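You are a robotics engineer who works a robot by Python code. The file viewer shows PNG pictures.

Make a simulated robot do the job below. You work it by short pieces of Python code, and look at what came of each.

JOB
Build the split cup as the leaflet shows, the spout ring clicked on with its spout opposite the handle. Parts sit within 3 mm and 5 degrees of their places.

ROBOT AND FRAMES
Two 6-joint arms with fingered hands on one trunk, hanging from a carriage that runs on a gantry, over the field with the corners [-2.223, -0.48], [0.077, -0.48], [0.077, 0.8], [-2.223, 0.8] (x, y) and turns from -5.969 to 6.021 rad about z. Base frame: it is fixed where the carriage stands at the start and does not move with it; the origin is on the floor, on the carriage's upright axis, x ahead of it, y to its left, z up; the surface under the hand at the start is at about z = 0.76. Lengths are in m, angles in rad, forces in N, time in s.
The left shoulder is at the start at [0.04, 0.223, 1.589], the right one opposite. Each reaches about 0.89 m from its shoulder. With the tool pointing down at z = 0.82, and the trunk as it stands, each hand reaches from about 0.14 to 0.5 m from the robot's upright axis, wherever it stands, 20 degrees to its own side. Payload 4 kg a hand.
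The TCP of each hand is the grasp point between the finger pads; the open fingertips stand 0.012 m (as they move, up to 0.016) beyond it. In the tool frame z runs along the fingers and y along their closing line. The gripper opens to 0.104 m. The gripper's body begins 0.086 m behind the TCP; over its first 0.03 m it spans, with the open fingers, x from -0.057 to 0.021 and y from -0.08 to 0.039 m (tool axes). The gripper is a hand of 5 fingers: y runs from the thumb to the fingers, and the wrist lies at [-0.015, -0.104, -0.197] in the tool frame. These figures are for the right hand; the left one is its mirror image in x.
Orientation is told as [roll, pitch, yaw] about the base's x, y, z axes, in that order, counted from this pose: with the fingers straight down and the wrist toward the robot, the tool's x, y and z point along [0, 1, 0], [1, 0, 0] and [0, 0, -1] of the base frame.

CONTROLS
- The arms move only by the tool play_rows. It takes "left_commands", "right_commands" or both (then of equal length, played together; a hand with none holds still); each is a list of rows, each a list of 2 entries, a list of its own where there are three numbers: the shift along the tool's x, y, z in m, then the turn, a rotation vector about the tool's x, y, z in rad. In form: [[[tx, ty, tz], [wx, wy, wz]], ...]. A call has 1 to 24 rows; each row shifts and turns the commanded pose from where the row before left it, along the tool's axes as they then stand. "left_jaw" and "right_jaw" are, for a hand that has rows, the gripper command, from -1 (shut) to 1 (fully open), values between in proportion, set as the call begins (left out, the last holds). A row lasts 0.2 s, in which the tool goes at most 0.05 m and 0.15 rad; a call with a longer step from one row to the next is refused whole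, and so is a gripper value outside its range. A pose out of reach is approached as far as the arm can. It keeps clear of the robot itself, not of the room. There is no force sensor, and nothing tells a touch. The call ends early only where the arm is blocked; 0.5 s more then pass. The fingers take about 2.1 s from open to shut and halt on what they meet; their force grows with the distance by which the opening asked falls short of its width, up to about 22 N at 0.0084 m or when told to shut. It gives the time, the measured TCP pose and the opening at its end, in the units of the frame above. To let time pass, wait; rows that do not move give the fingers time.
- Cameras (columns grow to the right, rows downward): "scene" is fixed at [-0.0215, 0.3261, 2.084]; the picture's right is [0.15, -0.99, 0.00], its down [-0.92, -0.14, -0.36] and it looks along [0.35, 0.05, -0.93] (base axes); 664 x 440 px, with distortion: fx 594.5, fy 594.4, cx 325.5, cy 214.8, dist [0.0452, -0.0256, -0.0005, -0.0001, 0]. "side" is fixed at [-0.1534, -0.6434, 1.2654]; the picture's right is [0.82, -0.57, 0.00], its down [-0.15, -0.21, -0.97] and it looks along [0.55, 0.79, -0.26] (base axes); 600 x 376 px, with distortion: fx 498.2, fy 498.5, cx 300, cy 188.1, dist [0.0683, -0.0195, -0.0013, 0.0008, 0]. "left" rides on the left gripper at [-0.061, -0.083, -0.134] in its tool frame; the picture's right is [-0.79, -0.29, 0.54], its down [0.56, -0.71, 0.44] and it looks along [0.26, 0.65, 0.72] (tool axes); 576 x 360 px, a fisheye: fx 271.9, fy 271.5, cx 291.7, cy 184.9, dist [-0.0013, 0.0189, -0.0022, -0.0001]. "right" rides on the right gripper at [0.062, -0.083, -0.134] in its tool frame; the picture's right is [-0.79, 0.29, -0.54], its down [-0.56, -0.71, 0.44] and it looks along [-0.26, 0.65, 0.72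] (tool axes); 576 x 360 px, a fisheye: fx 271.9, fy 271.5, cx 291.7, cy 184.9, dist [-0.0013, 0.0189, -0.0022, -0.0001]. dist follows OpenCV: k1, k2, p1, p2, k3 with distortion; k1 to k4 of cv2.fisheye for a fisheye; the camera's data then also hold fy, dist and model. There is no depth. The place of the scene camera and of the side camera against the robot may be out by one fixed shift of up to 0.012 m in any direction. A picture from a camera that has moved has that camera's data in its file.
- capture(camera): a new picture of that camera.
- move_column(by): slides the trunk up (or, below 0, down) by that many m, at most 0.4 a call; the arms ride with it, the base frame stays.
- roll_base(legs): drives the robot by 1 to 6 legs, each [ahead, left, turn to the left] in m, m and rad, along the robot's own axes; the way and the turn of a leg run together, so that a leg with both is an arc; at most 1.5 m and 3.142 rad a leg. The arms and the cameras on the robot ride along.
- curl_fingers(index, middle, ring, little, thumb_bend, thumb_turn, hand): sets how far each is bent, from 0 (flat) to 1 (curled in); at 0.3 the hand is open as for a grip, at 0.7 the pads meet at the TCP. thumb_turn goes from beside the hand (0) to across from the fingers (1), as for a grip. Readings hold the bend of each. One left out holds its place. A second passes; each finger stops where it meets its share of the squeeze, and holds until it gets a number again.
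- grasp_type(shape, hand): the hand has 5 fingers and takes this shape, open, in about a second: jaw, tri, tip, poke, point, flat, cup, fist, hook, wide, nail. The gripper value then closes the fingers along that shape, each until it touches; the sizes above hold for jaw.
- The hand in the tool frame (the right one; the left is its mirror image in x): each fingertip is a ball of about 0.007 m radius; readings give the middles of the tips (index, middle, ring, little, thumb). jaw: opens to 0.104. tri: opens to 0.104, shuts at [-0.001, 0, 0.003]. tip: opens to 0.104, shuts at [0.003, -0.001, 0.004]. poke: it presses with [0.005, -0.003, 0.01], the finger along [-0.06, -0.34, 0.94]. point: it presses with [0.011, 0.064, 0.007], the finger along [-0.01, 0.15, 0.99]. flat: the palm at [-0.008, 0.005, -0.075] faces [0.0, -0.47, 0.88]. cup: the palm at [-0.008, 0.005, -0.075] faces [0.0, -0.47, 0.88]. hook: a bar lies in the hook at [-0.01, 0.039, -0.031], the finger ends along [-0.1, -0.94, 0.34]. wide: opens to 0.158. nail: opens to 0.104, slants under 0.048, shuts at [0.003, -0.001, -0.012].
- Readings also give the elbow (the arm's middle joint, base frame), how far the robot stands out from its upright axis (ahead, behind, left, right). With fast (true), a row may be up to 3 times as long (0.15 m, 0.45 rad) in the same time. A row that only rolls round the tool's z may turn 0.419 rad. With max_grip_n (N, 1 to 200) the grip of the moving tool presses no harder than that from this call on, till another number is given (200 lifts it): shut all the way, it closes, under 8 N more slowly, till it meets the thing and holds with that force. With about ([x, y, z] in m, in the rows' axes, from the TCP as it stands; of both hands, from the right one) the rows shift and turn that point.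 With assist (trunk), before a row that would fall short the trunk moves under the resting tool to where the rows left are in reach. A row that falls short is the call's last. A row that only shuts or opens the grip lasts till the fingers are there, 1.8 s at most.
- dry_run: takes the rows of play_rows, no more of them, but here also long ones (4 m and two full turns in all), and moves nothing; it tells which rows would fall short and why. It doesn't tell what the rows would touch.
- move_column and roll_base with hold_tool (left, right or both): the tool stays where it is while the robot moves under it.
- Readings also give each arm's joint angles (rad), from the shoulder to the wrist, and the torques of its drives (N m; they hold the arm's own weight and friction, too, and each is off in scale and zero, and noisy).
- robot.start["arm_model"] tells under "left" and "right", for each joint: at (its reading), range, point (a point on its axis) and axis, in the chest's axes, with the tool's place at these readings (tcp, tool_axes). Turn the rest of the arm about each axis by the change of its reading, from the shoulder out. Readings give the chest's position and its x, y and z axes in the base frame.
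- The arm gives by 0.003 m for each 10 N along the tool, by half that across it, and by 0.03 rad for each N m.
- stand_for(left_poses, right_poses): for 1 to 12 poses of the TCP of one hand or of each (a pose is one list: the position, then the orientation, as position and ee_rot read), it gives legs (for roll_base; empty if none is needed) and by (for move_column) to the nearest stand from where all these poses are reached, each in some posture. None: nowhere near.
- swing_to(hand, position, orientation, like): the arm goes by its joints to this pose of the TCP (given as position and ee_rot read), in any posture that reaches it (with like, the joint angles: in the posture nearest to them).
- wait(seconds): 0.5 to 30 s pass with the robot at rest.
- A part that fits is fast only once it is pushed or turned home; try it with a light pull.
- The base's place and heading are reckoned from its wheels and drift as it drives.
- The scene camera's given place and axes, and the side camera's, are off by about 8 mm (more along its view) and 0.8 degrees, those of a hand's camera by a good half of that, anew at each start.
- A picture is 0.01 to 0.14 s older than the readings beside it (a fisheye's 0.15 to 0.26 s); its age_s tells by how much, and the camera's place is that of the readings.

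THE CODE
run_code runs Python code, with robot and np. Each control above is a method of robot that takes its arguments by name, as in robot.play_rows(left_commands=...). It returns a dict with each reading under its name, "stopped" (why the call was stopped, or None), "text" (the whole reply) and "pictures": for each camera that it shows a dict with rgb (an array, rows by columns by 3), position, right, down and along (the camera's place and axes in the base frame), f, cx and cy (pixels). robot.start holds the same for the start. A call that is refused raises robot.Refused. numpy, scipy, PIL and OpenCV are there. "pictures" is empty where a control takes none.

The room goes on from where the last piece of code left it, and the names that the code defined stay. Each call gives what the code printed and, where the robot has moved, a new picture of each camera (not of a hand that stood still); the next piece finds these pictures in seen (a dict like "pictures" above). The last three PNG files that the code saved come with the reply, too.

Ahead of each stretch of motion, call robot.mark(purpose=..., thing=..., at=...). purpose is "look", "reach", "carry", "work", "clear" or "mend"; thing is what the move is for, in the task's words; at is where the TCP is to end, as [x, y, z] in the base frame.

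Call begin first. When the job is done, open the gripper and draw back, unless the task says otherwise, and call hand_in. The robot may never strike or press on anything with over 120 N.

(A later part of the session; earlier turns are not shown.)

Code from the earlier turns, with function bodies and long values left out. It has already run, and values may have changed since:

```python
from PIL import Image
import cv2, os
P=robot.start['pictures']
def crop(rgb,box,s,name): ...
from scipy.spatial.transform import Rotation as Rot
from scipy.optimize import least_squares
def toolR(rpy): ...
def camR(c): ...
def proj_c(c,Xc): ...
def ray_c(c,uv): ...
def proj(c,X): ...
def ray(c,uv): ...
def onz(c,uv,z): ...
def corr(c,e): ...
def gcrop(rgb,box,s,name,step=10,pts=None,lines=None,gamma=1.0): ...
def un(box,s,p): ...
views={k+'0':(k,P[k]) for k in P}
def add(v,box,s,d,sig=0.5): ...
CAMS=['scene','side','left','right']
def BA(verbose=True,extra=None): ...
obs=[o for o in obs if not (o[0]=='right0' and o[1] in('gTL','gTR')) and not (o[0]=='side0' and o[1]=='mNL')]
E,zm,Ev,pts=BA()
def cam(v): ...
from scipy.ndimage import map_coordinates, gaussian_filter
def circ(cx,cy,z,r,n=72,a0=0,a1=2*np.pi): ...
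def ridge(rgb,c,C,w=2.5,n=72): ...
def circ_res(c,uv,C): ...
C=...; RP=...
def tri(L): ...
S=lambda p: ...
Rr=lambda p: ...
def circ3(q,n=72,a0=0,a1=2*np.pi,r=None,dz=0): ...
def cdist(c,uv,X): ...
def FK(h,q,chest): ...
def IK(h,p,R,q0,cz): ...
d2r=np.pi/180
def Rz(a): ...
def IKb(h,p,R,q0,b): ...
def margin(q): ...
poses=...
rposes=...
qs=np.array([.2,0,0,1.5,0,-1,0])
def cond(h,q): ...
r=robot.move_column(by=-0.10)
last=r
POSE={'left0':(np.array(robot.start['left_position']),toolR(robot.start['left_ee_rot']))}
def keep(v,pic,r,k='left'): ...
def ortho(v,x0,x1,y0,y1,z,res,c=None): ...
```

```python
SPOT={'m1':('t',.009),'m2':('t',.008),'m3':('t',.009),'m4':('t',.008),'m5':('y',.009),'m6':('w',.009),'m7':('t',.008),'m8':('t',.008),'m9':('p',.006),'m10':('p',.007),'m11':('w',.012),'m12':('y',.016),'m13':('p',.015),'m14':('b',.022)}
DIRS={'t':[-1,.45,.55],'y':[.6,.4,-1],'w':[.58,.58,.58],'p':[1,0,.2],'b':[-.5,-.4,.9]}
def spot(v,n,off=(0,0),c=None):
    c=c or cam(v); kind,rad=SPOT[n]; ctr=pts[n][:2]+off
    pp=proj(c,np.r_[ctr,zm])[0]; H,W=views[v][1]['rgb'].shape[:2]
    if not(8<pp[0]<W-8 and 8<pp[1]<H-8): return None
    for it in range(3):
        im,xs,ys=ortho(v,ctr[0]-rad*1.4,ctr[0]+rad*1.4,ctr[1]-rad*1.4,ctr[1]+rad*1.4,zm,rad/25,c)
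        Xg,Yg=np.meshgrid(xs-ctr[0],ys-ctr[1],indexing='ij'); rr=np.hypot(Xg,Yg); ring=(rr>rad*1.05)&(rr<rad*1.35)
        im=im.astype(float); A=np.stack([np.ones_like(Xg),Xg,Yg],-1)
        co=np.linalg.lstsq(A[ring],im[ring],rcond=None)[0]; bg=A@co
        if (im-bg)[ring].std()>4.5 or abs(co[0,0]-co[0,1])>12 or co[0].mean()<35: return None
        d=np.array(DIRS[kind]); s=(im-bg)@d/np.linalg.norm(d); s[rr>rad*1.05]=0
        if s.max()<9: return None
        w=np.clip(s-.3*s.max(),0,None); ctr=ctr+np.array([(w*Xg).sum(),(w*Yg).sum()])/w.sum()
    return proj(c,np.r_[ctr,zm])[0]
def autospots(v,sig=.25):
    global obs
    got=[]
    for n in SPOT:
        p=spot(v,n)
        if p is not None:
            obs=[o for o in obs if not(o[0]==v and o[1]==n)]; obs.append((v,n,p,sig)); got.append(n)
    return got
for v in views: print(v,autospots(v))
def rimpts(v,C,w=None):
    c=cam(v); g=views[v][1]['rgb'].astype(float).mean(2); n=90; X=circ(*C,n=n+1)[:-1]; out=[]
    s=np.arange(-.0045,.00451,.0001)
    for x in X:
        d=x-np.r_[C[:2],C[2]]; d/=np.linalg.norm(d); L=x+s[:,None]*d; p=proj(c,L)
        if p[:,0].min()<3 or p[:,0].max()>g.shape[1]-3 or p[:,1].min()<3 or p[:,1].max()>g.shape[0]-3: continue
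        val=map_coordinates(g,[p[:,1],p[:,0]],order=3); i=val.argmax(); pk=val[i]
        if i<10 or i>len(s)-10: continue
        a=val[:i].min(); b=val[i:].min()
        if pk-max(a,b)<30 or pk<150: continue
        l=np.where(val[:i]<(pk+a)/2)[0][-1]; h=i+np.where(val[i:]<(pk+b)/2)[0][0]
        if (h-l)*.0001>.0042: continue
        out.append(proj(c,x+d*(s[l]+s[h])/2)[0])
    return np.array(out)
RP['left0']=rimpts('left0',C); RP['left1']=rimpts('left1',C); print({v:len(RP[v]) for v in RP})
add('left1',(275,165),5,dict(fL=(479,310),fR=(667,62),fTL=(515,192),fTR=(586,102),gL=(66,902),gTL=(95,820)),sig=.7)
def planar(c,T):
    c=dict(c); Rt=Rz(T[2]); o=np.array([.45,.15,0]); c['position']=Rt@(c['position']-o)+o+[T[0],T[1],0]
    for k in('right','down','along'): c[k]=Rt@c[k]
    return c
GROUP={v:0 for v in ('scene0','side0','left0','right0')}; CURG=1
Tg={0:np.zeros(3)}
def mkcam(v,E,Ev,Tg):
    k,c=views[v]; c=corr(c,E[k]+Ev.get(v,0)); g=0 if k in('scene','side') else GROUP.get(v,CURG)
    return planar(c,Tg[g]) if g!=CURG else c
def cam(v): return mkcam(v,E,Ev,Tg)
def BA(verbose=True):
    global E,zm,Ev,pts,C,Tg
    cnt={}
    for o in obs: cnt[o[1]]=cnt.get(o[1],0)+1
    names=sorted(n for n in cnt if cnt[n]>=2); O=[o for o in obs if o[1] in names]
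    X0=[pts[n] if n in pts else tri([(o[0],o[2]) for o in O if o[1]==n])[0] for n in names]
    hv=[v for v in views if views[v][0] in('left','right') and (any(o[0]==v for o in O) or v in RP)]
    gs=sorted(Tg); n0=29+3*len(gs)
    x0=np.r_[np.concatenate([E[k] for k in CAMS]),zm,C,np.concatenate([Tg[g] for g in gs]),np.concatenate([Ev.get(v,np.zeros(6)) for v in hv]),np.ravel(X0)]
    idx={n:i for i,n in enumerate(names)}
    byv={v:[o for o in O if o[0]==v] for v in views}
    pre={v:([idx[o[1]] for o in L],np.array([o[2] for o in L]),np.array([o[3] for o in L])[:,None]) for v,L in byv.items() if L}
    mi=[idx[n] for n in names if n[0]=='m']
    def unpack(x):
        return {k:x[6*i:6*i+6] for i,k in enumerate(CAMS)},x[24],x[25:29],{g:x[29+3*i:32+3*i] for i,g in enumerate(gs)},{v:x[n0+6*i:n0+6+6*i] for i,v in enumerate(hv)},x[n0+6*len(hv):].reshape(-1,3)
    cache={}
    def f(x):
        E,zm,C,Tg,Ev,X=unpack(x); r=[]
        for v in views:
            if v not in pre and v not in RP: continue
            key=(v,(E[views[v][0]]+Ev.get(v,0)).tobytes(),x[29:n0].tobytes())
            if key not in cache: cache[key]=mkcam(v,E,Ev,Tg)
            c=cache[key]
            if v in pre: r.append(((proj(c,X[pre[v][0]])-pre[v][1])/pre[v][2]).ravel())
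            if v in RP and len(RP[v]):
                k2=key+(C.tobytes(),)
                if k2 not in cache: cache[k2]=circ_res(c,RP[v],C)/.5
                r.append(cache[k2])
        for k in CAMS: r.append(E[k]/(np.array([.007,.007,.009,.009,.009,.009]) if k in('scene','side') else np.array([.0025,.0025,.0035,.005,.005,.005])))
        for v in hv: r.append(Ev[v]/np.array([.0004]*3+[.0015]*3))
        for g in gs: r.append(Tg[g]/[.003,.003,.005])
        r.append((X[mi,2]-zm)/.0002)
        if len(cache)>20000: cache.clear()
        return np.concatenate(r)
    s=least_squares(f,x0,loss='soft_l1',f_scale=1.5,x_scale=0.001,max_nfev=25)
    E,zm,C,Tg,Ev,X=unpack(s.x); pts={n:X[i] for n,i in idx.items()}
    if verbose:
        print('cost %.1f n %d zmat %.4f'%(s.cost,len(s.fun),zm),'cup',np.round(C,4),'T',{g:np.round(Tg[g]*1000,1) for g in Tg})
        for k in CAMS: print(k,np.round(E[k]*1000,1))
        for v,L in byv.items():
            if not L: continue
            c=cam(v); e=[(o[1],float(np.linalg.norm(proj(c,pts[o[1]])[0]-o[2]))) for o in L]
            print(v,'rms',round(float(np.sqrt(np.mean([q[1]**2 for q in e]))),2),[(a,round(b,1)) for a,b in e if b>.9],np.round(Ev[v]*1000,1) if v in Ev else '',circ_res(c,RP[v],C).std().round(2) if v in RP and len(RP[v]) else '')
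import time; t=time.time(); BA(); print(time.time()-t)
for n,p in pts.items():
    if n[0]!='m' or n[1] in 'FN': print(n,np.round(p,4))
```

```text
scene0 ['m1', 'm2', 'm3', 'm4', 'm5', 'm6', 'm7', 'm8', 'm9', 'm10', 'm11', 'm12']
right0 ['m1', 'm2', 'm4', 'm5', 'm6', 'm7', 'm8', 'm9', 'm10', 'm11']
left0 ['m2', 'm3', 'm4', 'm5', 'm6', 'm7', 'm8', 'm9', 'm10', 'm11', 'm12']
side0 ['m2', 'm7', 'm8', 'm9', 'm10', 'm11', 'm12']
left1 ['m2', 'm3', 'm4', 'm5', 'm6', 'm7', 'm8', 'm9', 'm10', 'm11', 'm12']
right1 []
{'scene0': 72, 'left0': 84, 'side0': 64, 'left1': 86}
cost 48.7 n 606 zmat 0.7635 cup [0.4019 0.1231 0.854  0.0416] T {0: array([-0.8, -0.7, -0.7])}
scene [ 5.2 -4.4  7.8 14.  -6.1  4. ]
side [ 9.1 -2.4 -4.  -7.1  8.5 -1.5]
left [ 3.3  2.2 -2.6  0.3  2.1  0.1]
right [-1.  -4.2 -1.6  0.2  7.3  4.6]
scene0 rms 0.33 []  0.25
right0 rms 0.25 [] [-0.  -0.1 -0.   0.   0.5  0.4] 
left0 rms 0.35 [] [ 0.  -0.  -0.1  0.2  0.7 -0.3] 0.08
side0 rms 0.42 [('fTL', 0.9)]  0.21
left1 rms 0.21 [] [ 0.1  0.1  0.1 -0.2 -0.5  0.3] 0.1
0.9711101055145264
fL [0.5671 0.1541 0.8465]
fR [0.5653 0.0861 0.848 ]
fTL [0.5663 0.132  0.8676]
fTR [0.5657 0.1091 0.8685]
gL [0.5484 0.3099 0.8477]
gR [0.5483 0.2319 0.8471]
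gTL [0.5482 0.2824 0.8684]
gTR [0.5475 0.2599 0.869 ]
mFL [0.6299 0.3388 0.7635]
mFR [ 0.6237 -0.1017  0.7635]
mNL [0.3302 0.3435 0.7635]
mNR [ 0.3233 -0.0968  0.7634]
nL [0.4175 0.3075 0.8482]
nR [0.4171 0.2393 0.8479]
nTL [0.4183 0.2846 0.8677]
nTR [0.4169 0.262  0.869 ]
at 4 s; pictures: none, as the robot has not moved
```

```python
def ball_outline(c,X,r,n=40):
    d=X-c['position']; d/=np.linalg.norm(d); a=np.cross(d,[0,0,1.]); a/=np.linalg.norm(a); b=np.cross(d,a); t=np.linspace(0,2*np.pi,n)
    return proj(c,X+r*(np.cos(t)[:,None]*a+np.sin(t)[:,None]*b))
def tipsW(r): return np.array(r['left_position'])+np.array(r['left_fingertips'])@toolR(r['left_ee_rot']).T
c=cam('left1'); L=[ball_outline(c,x,.007) for x in tipsW(last)]
a=gcrop(seen['left']['rgb'],(225,125,305,200),7,None,lines=L,gamma=.7); b=gcrop(seen['left']['rgb'],(270,270,350,345),7,None,lines=L,gamma=.7)
c=cam('left0'); L=[ball_outline(c,x,.007) for x in tipsW(robot.start)]
a2=gcrop(P['left']['rgb'],(225,125,305,200),7,None,lines=L,gamma=.7); b2=gcrop(P['left']['rgb'],(270,270,350,345),7,None,lines=L,gamma=.7)
Image.fromarray(np.vstack([np.hstack([a,b]),np.hstack([a2,b2])])).save('a.png')
c=cam('side0'); L=[ball_outline(c,x,.007) for x in tipsW(last)]
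gcrop(seen['side']['rgb'],(295,140,385,205),12,'b.png',lines=L,gamma=.6)
```

```text
at 4 s; pictures: a.png, b.png
```

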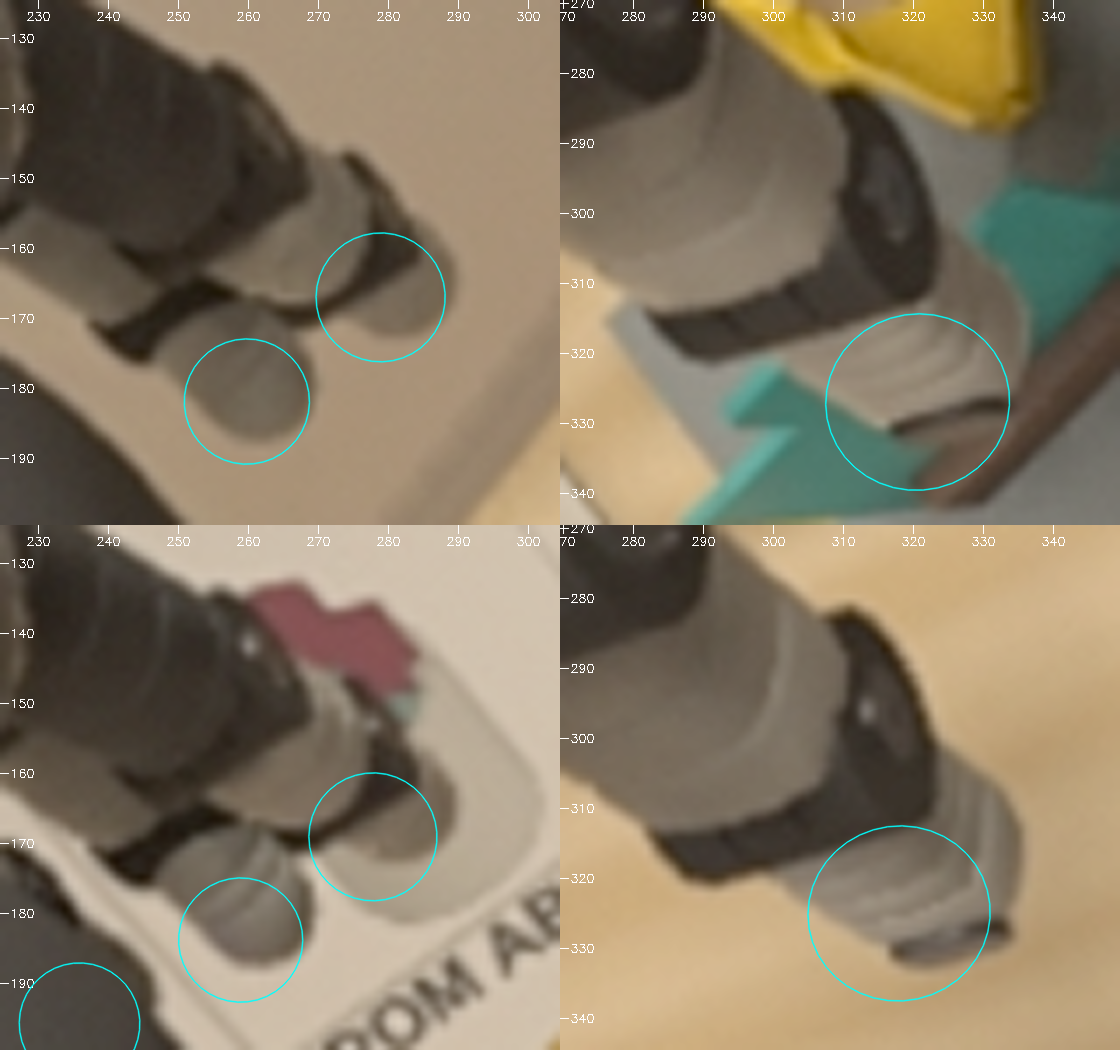

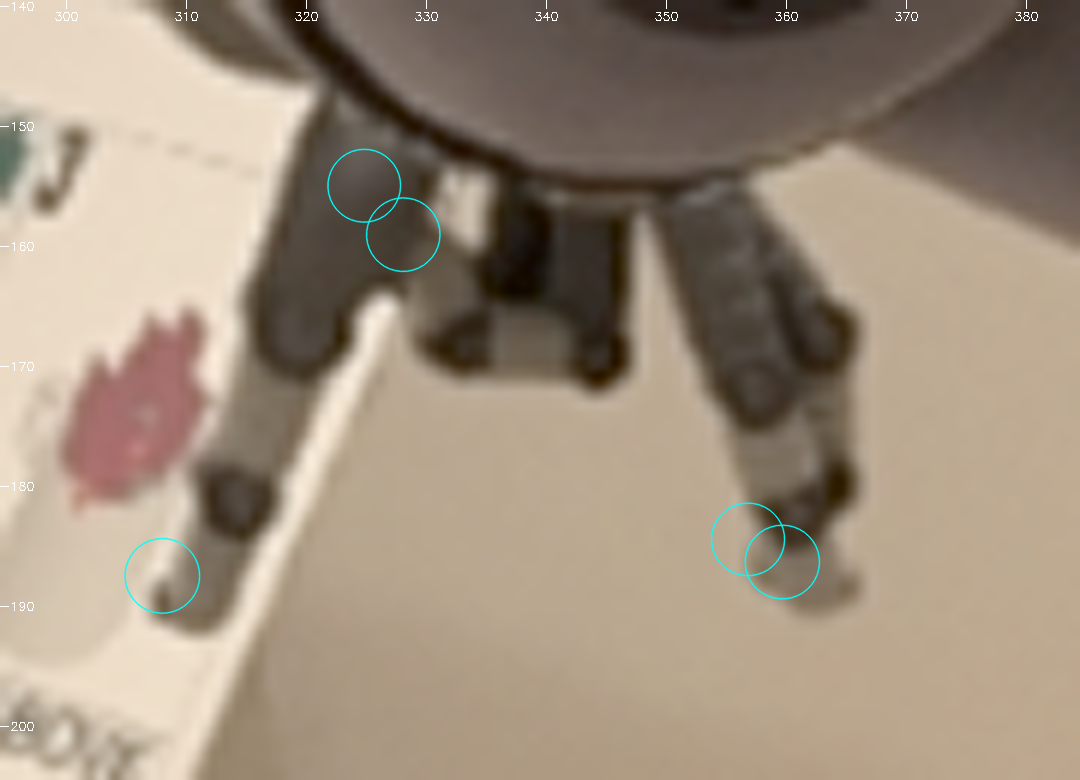

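```python
def tipsH(r,h): return np.array(r[h+'_position'])+np.array(TIPN[h])@toolR(r[h+'_ee_rot']).T
TIPN={'left':[[-.0107,.0585,.003],[.0098,.0588,.004],[0,-.0595,.002]],'right':[[.0107,.0585,.003],[-.0102,.0588,.004],[0,-.0595,.002]]}
side1=seen['side']; scene1=seen['scene']
ims=[]
for rgb,v,r,h,box in [(P['side']['rgb'],'side0',robot.start,'left',(200,115,270,155)),(P['side']['rgb'],'side0',robot.start,'right',(398,148,468,188)),(side1['rgb'],'side0',last,'right',(500,240,570,280)),(P['scene']['rgb'],'scene0',robot.start,'right',(510,135,580,175))]:
    c=cam(v); ims.append(gcrop(rgb,box,9,None,step=5,lines=[ball_outline(c,x,.007) for x in tipsH(r,h)],gamma=.7)); print(proj(c,tipsH(r,h)).round(1).tolist())
Image.fromarray(np.vstack([np.hstack(ims[:2]),np.hstack(ims[2:])])).save('a.png')
```

```text
[[255.3, 135.5], [251.2, 134.7], [208.6, 139.0]]
[[440.5, 166.3], [448.8, 168.6], [404.6, 174.5]]
[[565.7, 256.4], [575.4, 262.0], [505.5, 264.4]]
[[532.5, 108.5], [542.9, 109.9], [536.6, 161.1]]
at 4 s; pictures: a.png
```

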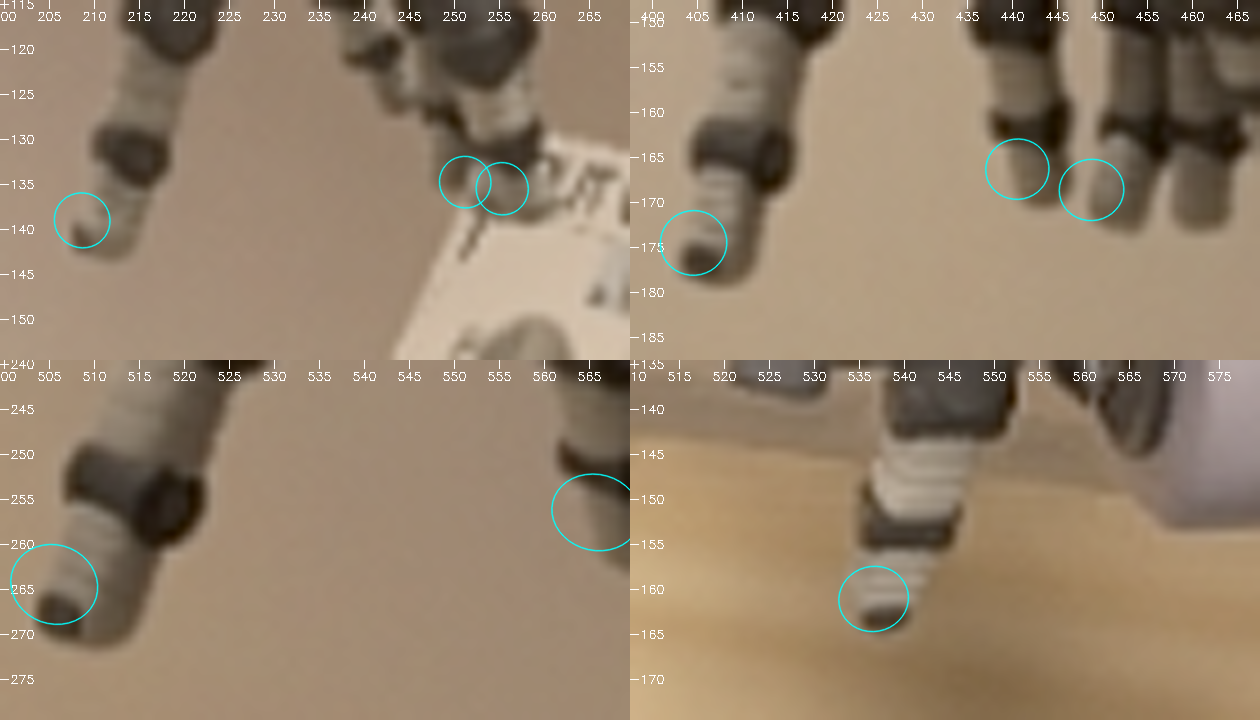

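```python
KN=[] # view, X, group, uv, sig
s0=robot.start; TL0=tipsH(s0,'left'); TR0=tipsH(s0,'right'); TL1=tipsH(last,'left'); TR1=tipsH(last,'right')
KN+=[('side0',TL0[2],0,(211.2,140.2),.6),('side0',TR0[2],0,(407.6,175.5),.6),('side0',TR0[0],0,(443.3,167.2),.6),('side0',TR0[1],0,(452.2,170),.6),
 ('side0',TR1[2],1,(509.6,267.2),.8),('side0',TL1[2],1,(310.8,189),.5),('side0',TL1[0],1,(362.3,187.5),.6),('scene0',TR0[2],0,(538.3,160.8),.7),
 ('left1',TL1[0],1,(281,163.5),1.2),('left1',TL1[1],1,(260.7,178.3),1.2),('left1',TL1[2],1,(323.5,320.5),1.8)]
def kn_res(E,Ev,Tg):
    r=[]
    for v,X,g,uv,sg in KN:
        if g!=CURG: o=np.array([.45,.15,0]); X=Rz(Tg[g][2])@(X-o)+o+[Tg[g][0],Tg[g][1],0]
        r.append((proj(mkcam(v,E,Ev,Tg),X)[0]-uv)/sg)
    return np.concatenate(r)
def BA(verbose=True):
    global E,zm,Ev,pts,C,Tg
    cnt={}
    for o in obs: cnt[o[1]]=cnt.get(o[1],0)+1
    names=sorted(n for n in cnt if cnt[n]>=2); O=[o for o in obs if o[1] in names]
    X0=[pts[n] if n in pts else tri([(o[0],o[2]) for o in O if o[1]==n])[0] for n in names]
    hv=[v for v in views if views[v][0] in('left','right') and (any(o[0]==v for o in O) or v in RP)]
    gs=sorted(Tg); n0=29+3*len(gs)
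    x0=np.r_[np.concatenate([E[k] for k in CAMS]),zm,C,np.concatenate([Tg[g] for g in gs]),np.concatenate([Ev.get(v,np.zeros(6)) for v in hv]),np.ravel(X0)]
    idx={n:i for i,n in enumerate(names)}
    byv={v:[o for o in O if o[0]==v] for v in views}
    pre={v:([idx[o[1]] for o in L],np.array([o[2] for o in L]),np.array([o[3] for o in L])[:,None]) for v,L in byv.items() if L}
    mi=[idx[n] for n in names if n[0]=='m']
    def unpack(x):
        return {k:x[6*i:6*i+6] for i,k in enumerate(CAMS)},x[24],x[25:29],{g:x[29+3*i:32+3*i] for i,g in enumerate(gs)},{v:x[n0+6*i:n0+6+6*i] for i,v in enumerate(hv)},x[n0+6*len(hv):].reshape(-1,3)
    cache={}
    def f(x):
        E,zm,C,Tg,Ev,X=unpack(x); r=[]
        for v in views:
            if v not in pre and v not in RP: continue
            key=(v,(E[views[v][0]]+Ev.get(v,0)).tobytes(),x[29:n0].tobytes())
            if key not in cache: cache[key]=mkcam(v,E,Ev,Tg)
            c=cache[key]
            if v in pre: r.append(((proj(c,X[pre[v][0]])-pre[v][1])/pre[v][2]).ravel())
            if v in RP and len(RP[v]):
                k2=key+(C.tobytes(),)
                if k2 not in cache: cache[k2]=circ_res(c,RP[v],C)/.5
                r.append(cache[k2])
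        for k in CAMS: r.append(E[k]/(np.array([.007,.007,.009,.009,.009,.009]) if k in('scene','side') else np.array([.003,.003,.004,.006,.006,.006])))
        for v in hv: r.append(Ev[v]/np.array([.0004]*3+[.0015]*3))
        for g in gs: r.append(Tg[g]/[.003,.003,.005])
        r.append((X[mi,2]-zm)/.0002)
        k3=x[:n0+6*len(hv)].tobytes()
        if k3 not in cache: cache[k3]=kn_res(E,Ev,Tg)
        r.append(cache[k3])
        if len(cache)>20000: cache.clear()
        return np.concatenate(r)
    s=least_squares(f,x0,loss='soft_l1',f_scale=1.5,x_scale=0.001,max_nfev=25)
    E,zm,C,Tg,Ev,X=unpack(s.x); pts={n:X[i] for n,i in idx.items()}
    if verbose:
        print('cost %.1f n %d zmat %.4f'%(s.cost,len(s.fun),zm),'cup',np.round(C,4),'T',{g:np.round(Tg[g]*1000,1) for g in Tg})
        for k in CAMS: print(k,np.round(E[k]*1000,1))
        print('kn',kn_res(E,Ev,Tg).round(1))
        for v,L in byv.items():
            if not L: continue
            c=cam(v); e=[(o[1],float(np.linalg.norm(proj(c,pts[o[1]])[0]-o[2]))) for o in L]
            print(v,'rms',round(float(np.sqrt(np.mean([q[1]**2 for q in e]))),2),[(a,round(b,1)) for a,b in e if b>.9],np.round(Ev[v]*1000,1) if v in Ev else '',circ_res(c,RP[v],C).std().round(2) if v in RP and len(RP[v]) else '')
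BA()
for n,p in pts.items():
    if n[0]!='m' or n[1] in 'FN': print(n,np.round(p,4))
```

```text
cost 52.6 n 628 zmat 0.7673 cup [0.3988 0.1264 0.8575 0.0415] T {0: array([ 0.3, -0.1, -0.8])}
scene [ 4.9 -3.3  7.6 12.5 -7.7  2.6]
side [ 6.7 -4.3 -0.5 -6.4  6.  -1.7]
left [ 1.8  4.6 -6.4 -1.7  1.9 -0.4]
right [-3.4 -3.6 -6.4  0.2  5.5  3.8]
kn [-1.  -0.2 -0.2  0.7  0.5  0.7 -0.4 -0.1 -0.2 -0.6 -0.8 -0.5 -0.5 -0.1
  0.  -0.7 -0.1 -0.2  0.6  0.2 -0.4 -1.4]
scene0 rms 0.34 []  0.25
right0 rms 0.26 [] [-0.  -0.1 -0.   0.   0.3  0.2] 
left0 rms 0.35 [] [-0.  -0.  -0.1  0.2  0.5 -0.4] 0.08
side0 rms 0.42 [('fTL', 0.9)]  0.21
left1 rms 0.22 [] [ 0.   0.1  0.1 -0.3 -0.4  0.4] 0.1
fL [0.5632 0.1575 0.85  ]
fR [0.5615 0.0899 0.8515]
fTL [0.5625 0.1355 0.871 ]
fTR [0.5619 0.1127 0.8719]
gL [0.5444 0.3127 0.8512]
gR [0.5444 0.235  0.8506]
gTL [0.5443 0.2853 0.8719]
gTR [0.5436 0.2629 0.8725]
mFL [0.6254 0.3417 0.7673]
mFR [ 0.6197 -0.097   0.7673]
mNL [0.327  0.3459 0.7673]
mNR [ 0.3208 -0.0929  0.7673]
nL [0.4141 0.3101 0.8517]
nR [0.4137 0.2422 0.8514]
nTL [0.4149 0.2873 0.8711]
nTR [0.4136 0.2648 0.8724]
at 4 s; pictures: none, as the robot has not moved
```

```python
from scipy.spatial.transform import Slerp
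from scipy.interpolate import CubicSpline, PchipInterpolator
def pose(r=None,h='left'):
    r=r or last; return np.array(r[h+'_position']),toolR(r[h+'_ee_rot'])
def rows_from(p0,Ra,Ps,Rs):
    rows=[]; p,R=p0,Ra
    for q,Q in zip(Ps,Rs):
        rows.append([(R.T@(q-p)).tolist(),Rot.from_matrix(R.T@Q).as_rotvec().tolist()]); p,R=q,Q
    return rows
def path(p0,Ra,wps,Rb,v=.03,w=.1,n=None,rs=(0,1)):
    W=np.array([p0]+[np.array(x,float) for x in wps]); d=np.r_[0,np.cumsum(np.maximum(np.linalg.norm(np.diff(W,axis=0),axis=1),1e-6))]
    f=PchipInterpolator(d/d[-1],W); ang=Rot.from_matrix(Ra.T@Rb).as_rotvec()
    n=n or int(np.clip(np.ceil(max(d[-1]/v,np.linalg.norm(ang)/w/(rs[1]-rs[0]))*1.3),2,24))
    t=np.arange(1,n+1)/n; s=.4*t+.6*(3*t**2-2*t**3)
    sr=np.clip((s-rs[0])/(rs[1]-rs[0]),0,1)
    return [f(x) for x in s],[Ra@Rot.from_rotvec(ang*x).as_matrix() for x in sr]
CMD=None
def go(wps,Rb=None,jaw=None,v=.03,w=.1,n=None,grip=None,dry=False,rs=(0,1),fromcmd=False,**kw):
    global last,CMD
    p0,Ra=CMD if (fromcmd and CMD is not None) else pose()
    Rb=Ra if Rb is None else Rb
    Ps,Rs=path(p0,Ra,wps,Rb,v,w,n,rs); rows=rows_from(p0,Ra,Ps,Rs)
    if dry: print(robot.dry_run(left_commands=rows)['text']); return
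    if jaw is not None: kw['left_jaw']=jaw
    if grip is not None: kw['max_grip_n']=grip
    last=robot.play_rows(left_commands=rows,**kw); CMD=(Ps[-1],Rb)
    print('t',last['time_s'],'stop',last['stopped'],'pos',last['left_position'],'rot',last['left_ee_rot'],'w',last['left_width'],'chest z',last['chest position'][2],'err mm',np.round((pose()[0]-Ps[-1])*1000,1))
    return last
YAW=-0.0137; RD=toolR((0,0,YAW))
go([(0.544,0.273,0.897)],RD,dry=True)
go([(0.5445,0.255,0.94),(0.544,0.273,0.897)],RD,jaw=-0.45,v=.02,w=.06)
print(last['left_fingertips'],last['left_bend'],list(last['pictures']))
```

```text
every row is in reach
left fingertips at the last pose, as now bent (base frame): [[0.601, 0.261, 0.893], [0.602, 0.282, 0.892], [0.537, 0.299, 0.951], [0.534, 0.315, 0.958], [0.483, 0.274, 0.894]]
t 6.7 stop None pos [0.5448, 0.272, 0.8965] rot [-0.004, 0.002, -0.015] w 0.028 chest z 1.4889 err mm [ 0.8 -1.  -0.5]
[[-0.0067, 0.0219, 0.0045], [0.0099, 0.0206, 0.004], [0.0261, -0.0067, -0.0553], [0.0418, -0.0101, -0.0618], [-0.0005, -0.0221, 0.0025]] [0.59, 0.59, 0.95, 0.96, 0.59, 1.0] []
at 7 s; pictures: scene, left, side
```

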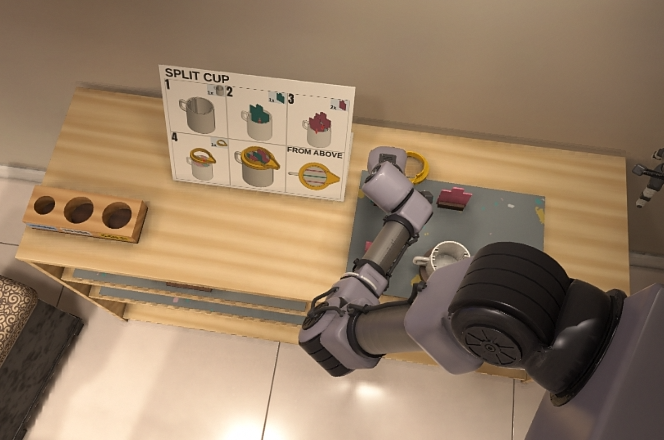

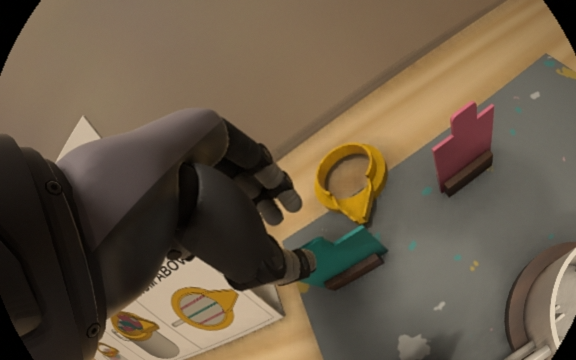

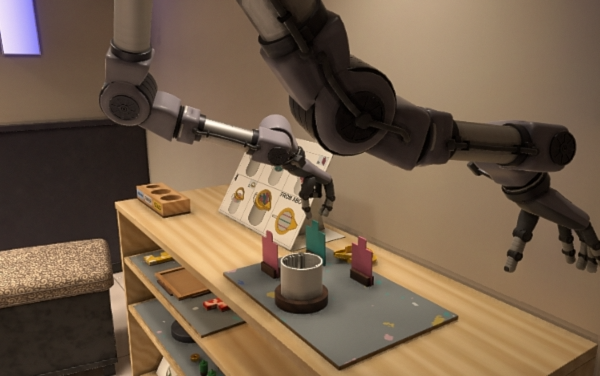

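```python
def snap(v,r=None,rim=True):
    r=r or last
    pic=robot.capture(camera='left'); pic=pic['pictures']['left']
    keep(v,pic,r); g=autospots(v)
    if rim:
        q=rimpts(v,C)
        if len(q)>12: RP[v]=q
    print(v,g,len(RP.get(v,[])))
snap('left2'); BA()
def div_outline(W,H=.084,tw=.023,th=.021):
    return np.array([[0,-W/2,-H-th],[0,-W/2,-th],[0,-tw/2,-th],[0,-tw/2,0],[0,tw/2,0],[0,tw/2,-th],[0,W/2,-th],[0,W/2,-H-th],[0,-W/2,-H-th]])
def dense(X,n=8): return np.concatenate([np.linspace(a,b,n,endpoint=False) for a,b in zip(X[:-1],X[1:])]+[X[-1:]])
G0=np.r_[((pts['gL']+pts['gR']+pts['gTL']+pts['gTR'])/4)[:2],(pts['gTL'][2]+pts['gTR'][2])/2]; print(G0)
X=dense(div_outline(.079)@Rz(YAW).T+G0)
c=cam('left2'); gcrop(views['left2'][1]['rgb'],(240,170,400,310),7,'a.png',lines=[proj(c,X)]+[ball_outline(c,x,.007) for x in tipsW(last)[[0,1,4]]],gamma=.7)
c=cam('side0'); gcrop(seen['side']['rgb'],(285,185,350,275),11,'b.png',lines=[proj(c,X)]+[ball_outline(c,x,.007) for x in tipsW(last)[[0,1,4]]],gamma=.7)
```

```text
left2 ['m2', 'm3', 'm4', 'm5', 'm6', 'm7', 'm8', 'm9', 'm10', 'm11'] 18
cost 55.1 n 672 zmat 0.7678 cup [0.3986 0.126  0.8578 0.0414] T {0: array([-0.1, -0.1, -0.4])}
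scene [ 6.4 -3.5  8.6 12.4 -8.5  1.9]
side [ 8.1 -4.1  0.6 -6.1  4.9 -1.7]
left [ 2.4  4.1 -6.4 -2.7  1.2 -0.9]
right [-3.3 -3.6 -6.3  0.6  4.9  3.5]
kn [-1.2 -0.2 -0.2  0.8  0.6  0.8 -0.3 -0.   0.  -0.4 -0.6 -0.4 -0.3  0.
 -0.1 -0.5 -0.4 -0.1  0.4  0.3 -0.8 -1.4]
scene0 rms 0.34 []  0.25
right0 rms 0.25 [] [-0.  -0.1 -0.   0.   0.3  0.2] 
left0 rms 0.35 [] [-0.  -0.  -0.2  0.4  0.7 -0.4] 0.08
side0 rms 0.42 [('fTL', 0.9)]  0.21
left1 rms 0.22 [] [-0.1  0.2 -0.2 -0.7 -0.2  0.4] 0.1
left2 rms 0.07 [] [ 0.2 -0.2  0.4  0.  -0.4 -0.1] 0.08
[0.54354947 0.27365592 0.87257638]
at 7 s; pictures: a.png, b.png
```

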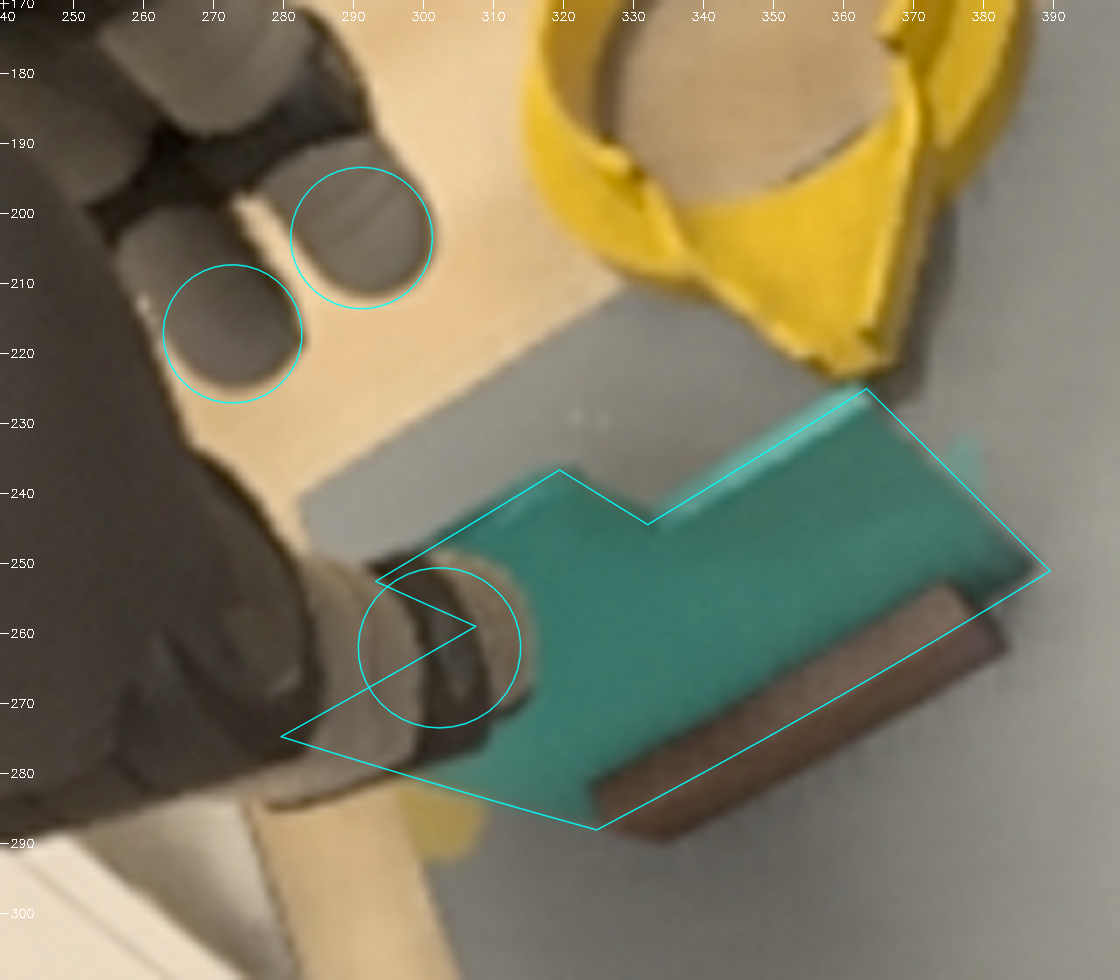

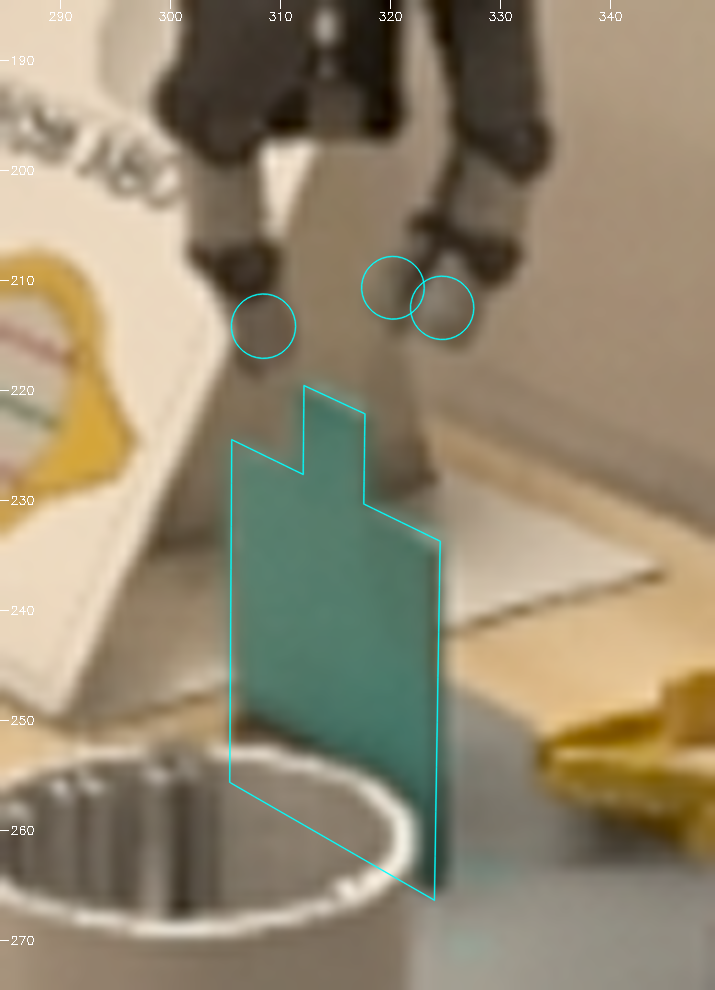

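```python
robot.mark(purpose='reach',thing='green divider',at=[0.5438,0.2727,0.864])
go([(0.5438,0.2727,0.864)],RD,v=.012)
Z=[[[0,0,0],[0,0,0]]]
last=robot.play_rows(left_commands=Z,left_jaw=-1,max_grip_n=15)
print(last['left_position'],last['left_ee_rot'],last['left_width'],last['left_fingertips'],last['left_bend'])
```

```text
t 8.2 stop None pos [0.5429, 0.2736, 0.8649] rot [0.003, 0.002, -0.018] w 0.028 chest z 1.4889 err mm [-0.9  0.9  0.9]
[0.5429, 0.2738, 0.8648] [0.003, 0.002, -0.018] 0.0001 [[-0.0068, 0.0038, 0.0042], [0.01, 0.0035, 0.0034], [0.026, -0.0074, -0.0598], [0.042, -0.0093, -0.0663], [0.0001, -0.008, 0.0029]] [0.7, 0.71, 0.98, 0.99, 0.69, 1.0]
at 10 s; pictures: scene, left, side
```

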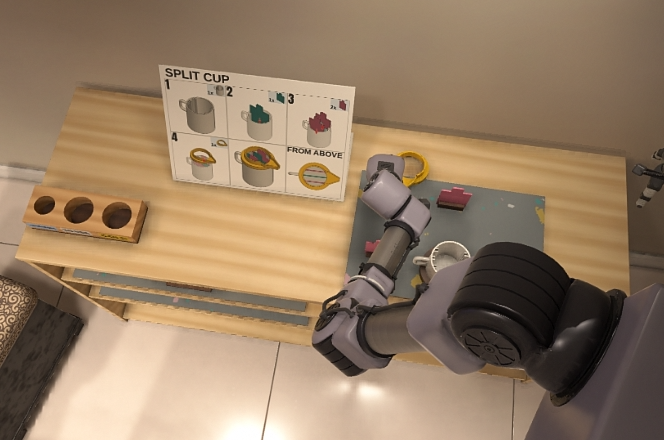

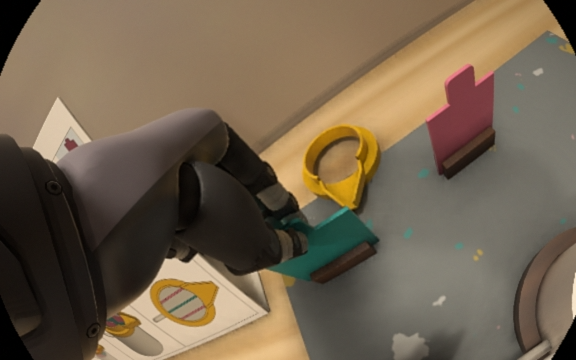

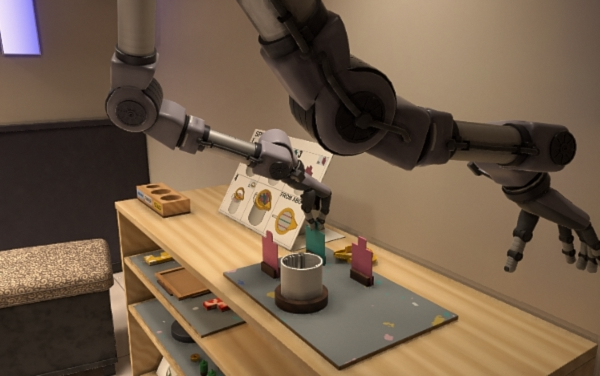

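```python
snap('left3'); BA(False); print(np.round(Ev['left3']*1000,1))
X=dense(div_outline(.079)@Rz(YAW).T+G0)
c=cam('left3'); a=gcrop(views['left3'][1]['rgb'],(250,185,390,295),8,'a.png',lines=[proj(c,X)]+[ball_outline(c,x,.007) for x in tipsW(last)[[0,1,4]]],gamma=.7)
gcrop(views['left3'][1]['rgb'],(250,185,390,295),8,'c.png',gamma=.6)
side3=seen['side']
c=cam('side0'); gcrop(seen['side']['rgb'],(285,195,350,275),11,'b.png',lines=[proj(c,X)],gamma=.6)
```

```text
left3 ['m2', 'm3', 'm4', 'm5', 'm6', 'm7', 'm8', 'm10', 'm11'] 0
[ 0.1 -0.1 -0.2  0.3  0.6 -0.6]
at 10 s; pictures: a.png, c.png, b.png
```

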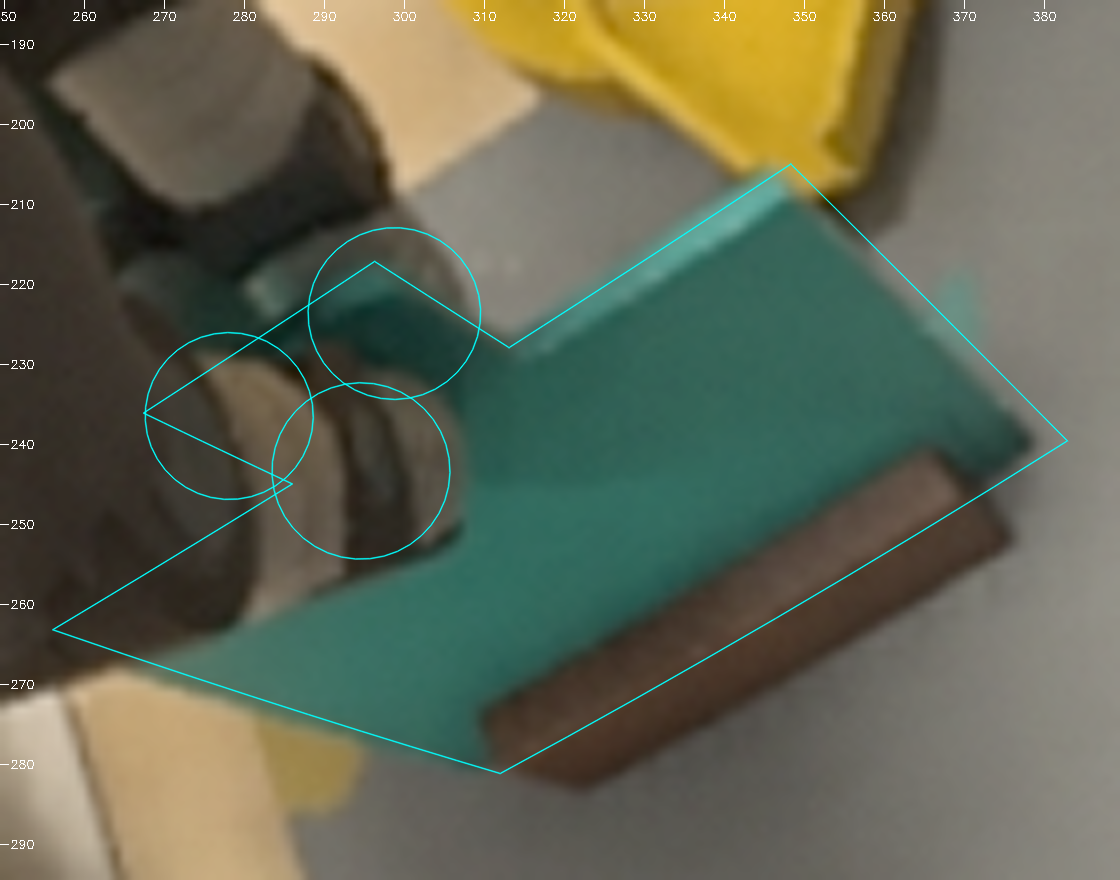

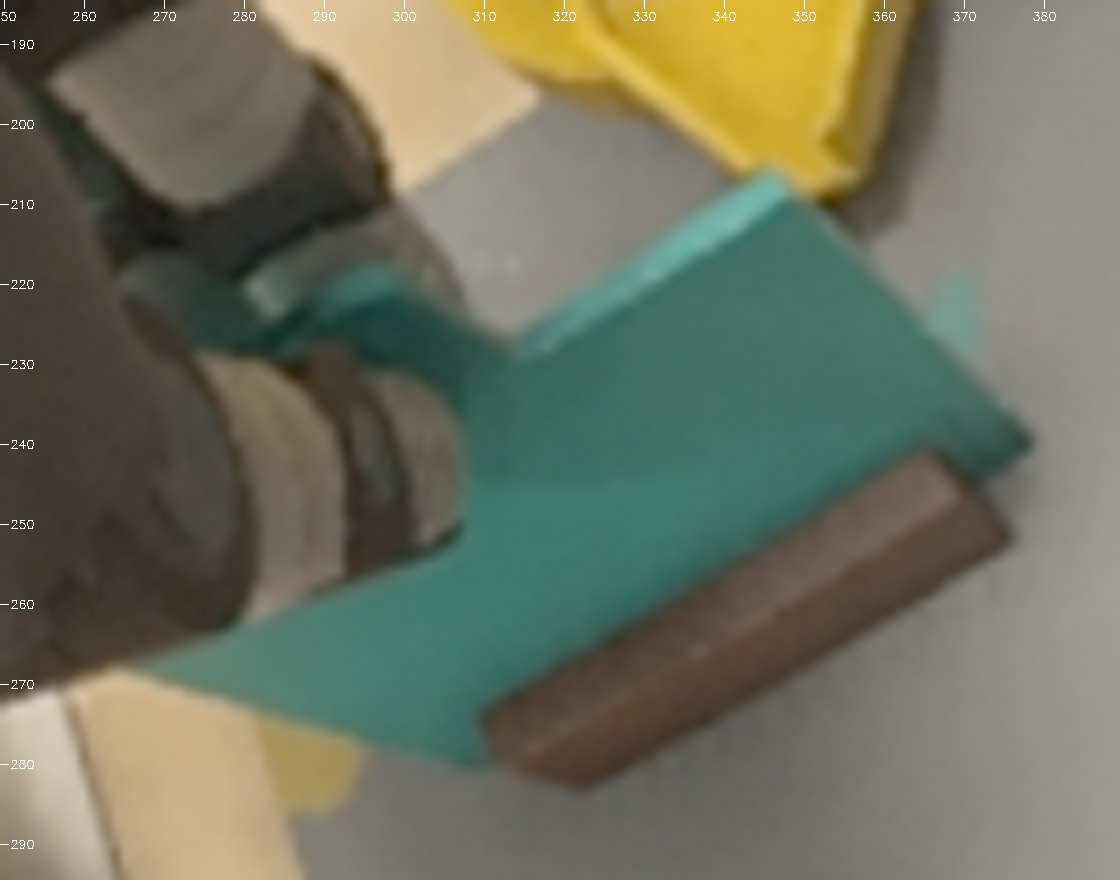

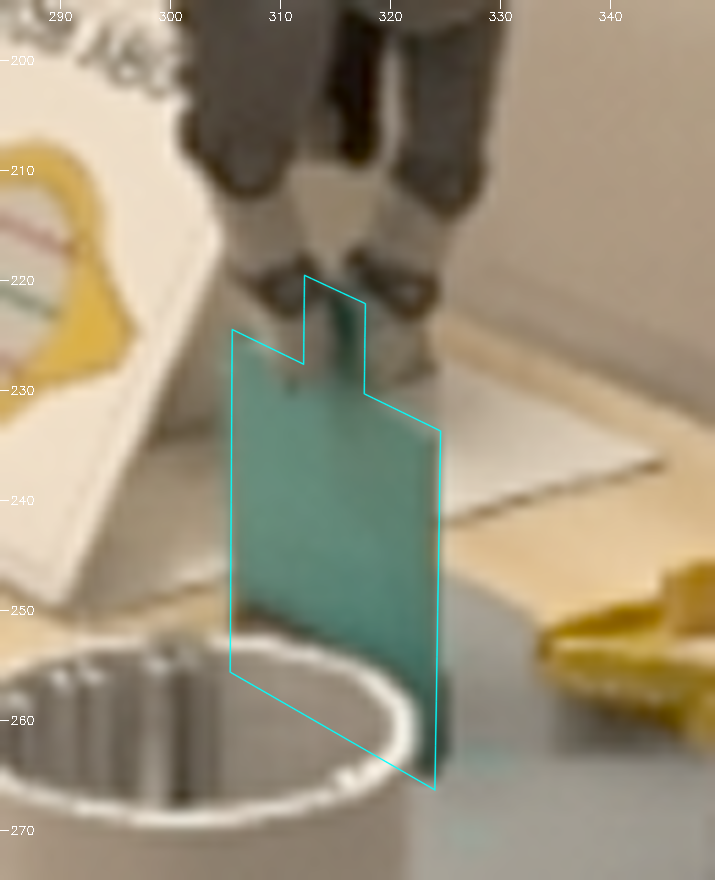

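```python
CMD=(np.array([0.5431,0.2737,0.8647]),toolR((0.003,0.0005,-0.015)))
robot.mark(purpose='carry',thing='green divider',at=[0.400,0.125,0.97])
wp=[(0.5431,0.2737,0.90),(0.52,0.25,0.952),(0.46,0.187,0.98),(0.4,0.125,0.972)]
go(wp,RD,dry=True,fromcmd=True,v=.02)
go(wp,RD,v=.02,fromcmd=True,rs=(.2,1))
print(last['left_fingertips'])
```

```text
every row is in reach
left fingertips at the last pose, as now bent (base frame): [[0.403, 0.119, 0.966], [0.404, 0.135, 0.967], [0.393, 0.151, 1.03], [0.39, 0.167, 1.036], [0.39, 0.125, 0.967]]
t 14.2 stop None pos [0.4004, 0.1232, 0.9701] rot [-0.001, -0.002, -0.008] w 0.0001 chest z 1.4889 err mm [ 0.4 -1.8 -1.9]
[[-0.0068, 0.0038, 0.0042], [0.01, 0.0035, 0.0034], [0.0276, -0.0044, -0.0651], [0.0436, -0.0072, -0.0705], [0.0001, -0.008, 0.0029]]
at 14 s; pictures: scene, left, side
```

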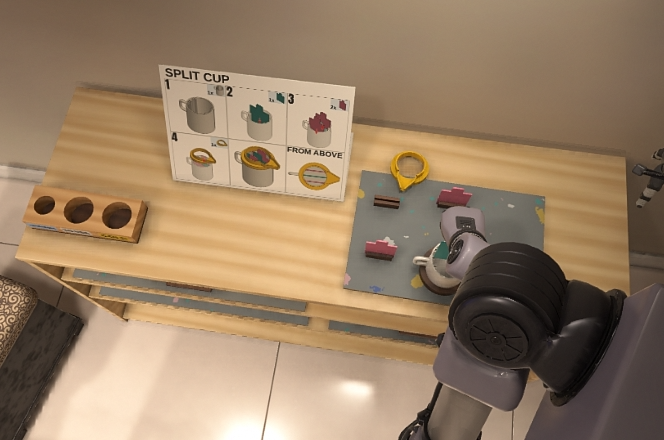

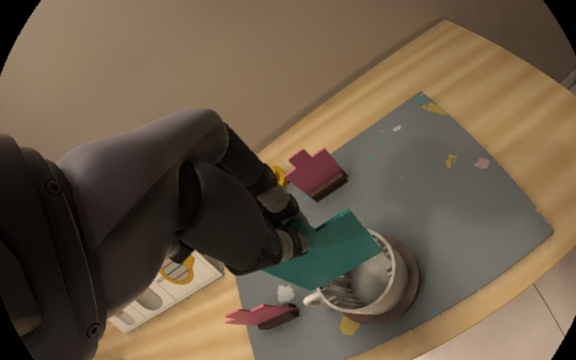

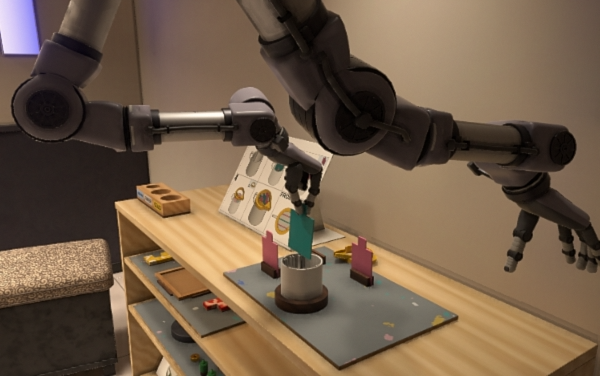

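```python
snap('left4'); BA(); side4=seen['side']; scene4=seen['scene']
gcrop(views['left4'][1]['rgb'],(260,195,425,335),7,'a.png',gamma=.7)
gcrop(side4['rgb'],(270,190,335,280),11,'b.png',gamma=.7,step=5)
gcrop(scene4['rgb'],(410,225,470,295),13,'c.png',gamma=.7,step=5)
```

```text
left4 ['m7', 'm8', 'm9', 'm10', 'm11', 'm12'] 34
cost 58.5 n 748 zmat 0.7675 cup [0.3984 0.1262 0.8576 0.0415] T {0: array([-0.3, -0. , -0.6])}
scene [ 6.8 -3.   7.  12.9 -9.   2.2]
side [ 7.6 -3.7 -0.1 -5.8  5.4 -2. ]
left [ 2.2  4.1 -6.7 -2.3  0.8 -0.5]
right [-3.1 -3.7 -6.3  0.8  5.   4. ]
kn [-1.1 -0.2 -0.3  0.7  0.5  0.8 -0.5 -0.   0.  -0.6 -0.5 -0.5 -0.2 -0.
 -0.2 -0.5 -0.2 -0.1  0.5  0.3 -0.7 -1.6]
scene0 rms 0.34 []  0.25
right0 rms 0.25 [] [-0.  -0.1 -0.   0.   0.3  0.2] 
left0 rms 0.35 [] [-0.1  0.  -0.2  0.3  0.5 -0.3] 0.08
side0 rms 0.42 []  0.21
left1 rms 0.22 [] [-0.   0.3 -0.1 -1.1 -0.2  0.7] 0.1
left2 rms 0.07 [] [ 0.2 -0.1  0.6 -0.2 -0.5  0.2] 0.08
left3 rms 0.03 [] [ 0.2 -0.1 -0.2  0.1  0.8 -0.5] 
left4 rms 0.06 [] [-0.2 -0.1  0.1  0.6 -0.7 -0.1] 0.16
at 14 s; pictures: a.png, b.png, c.png
```

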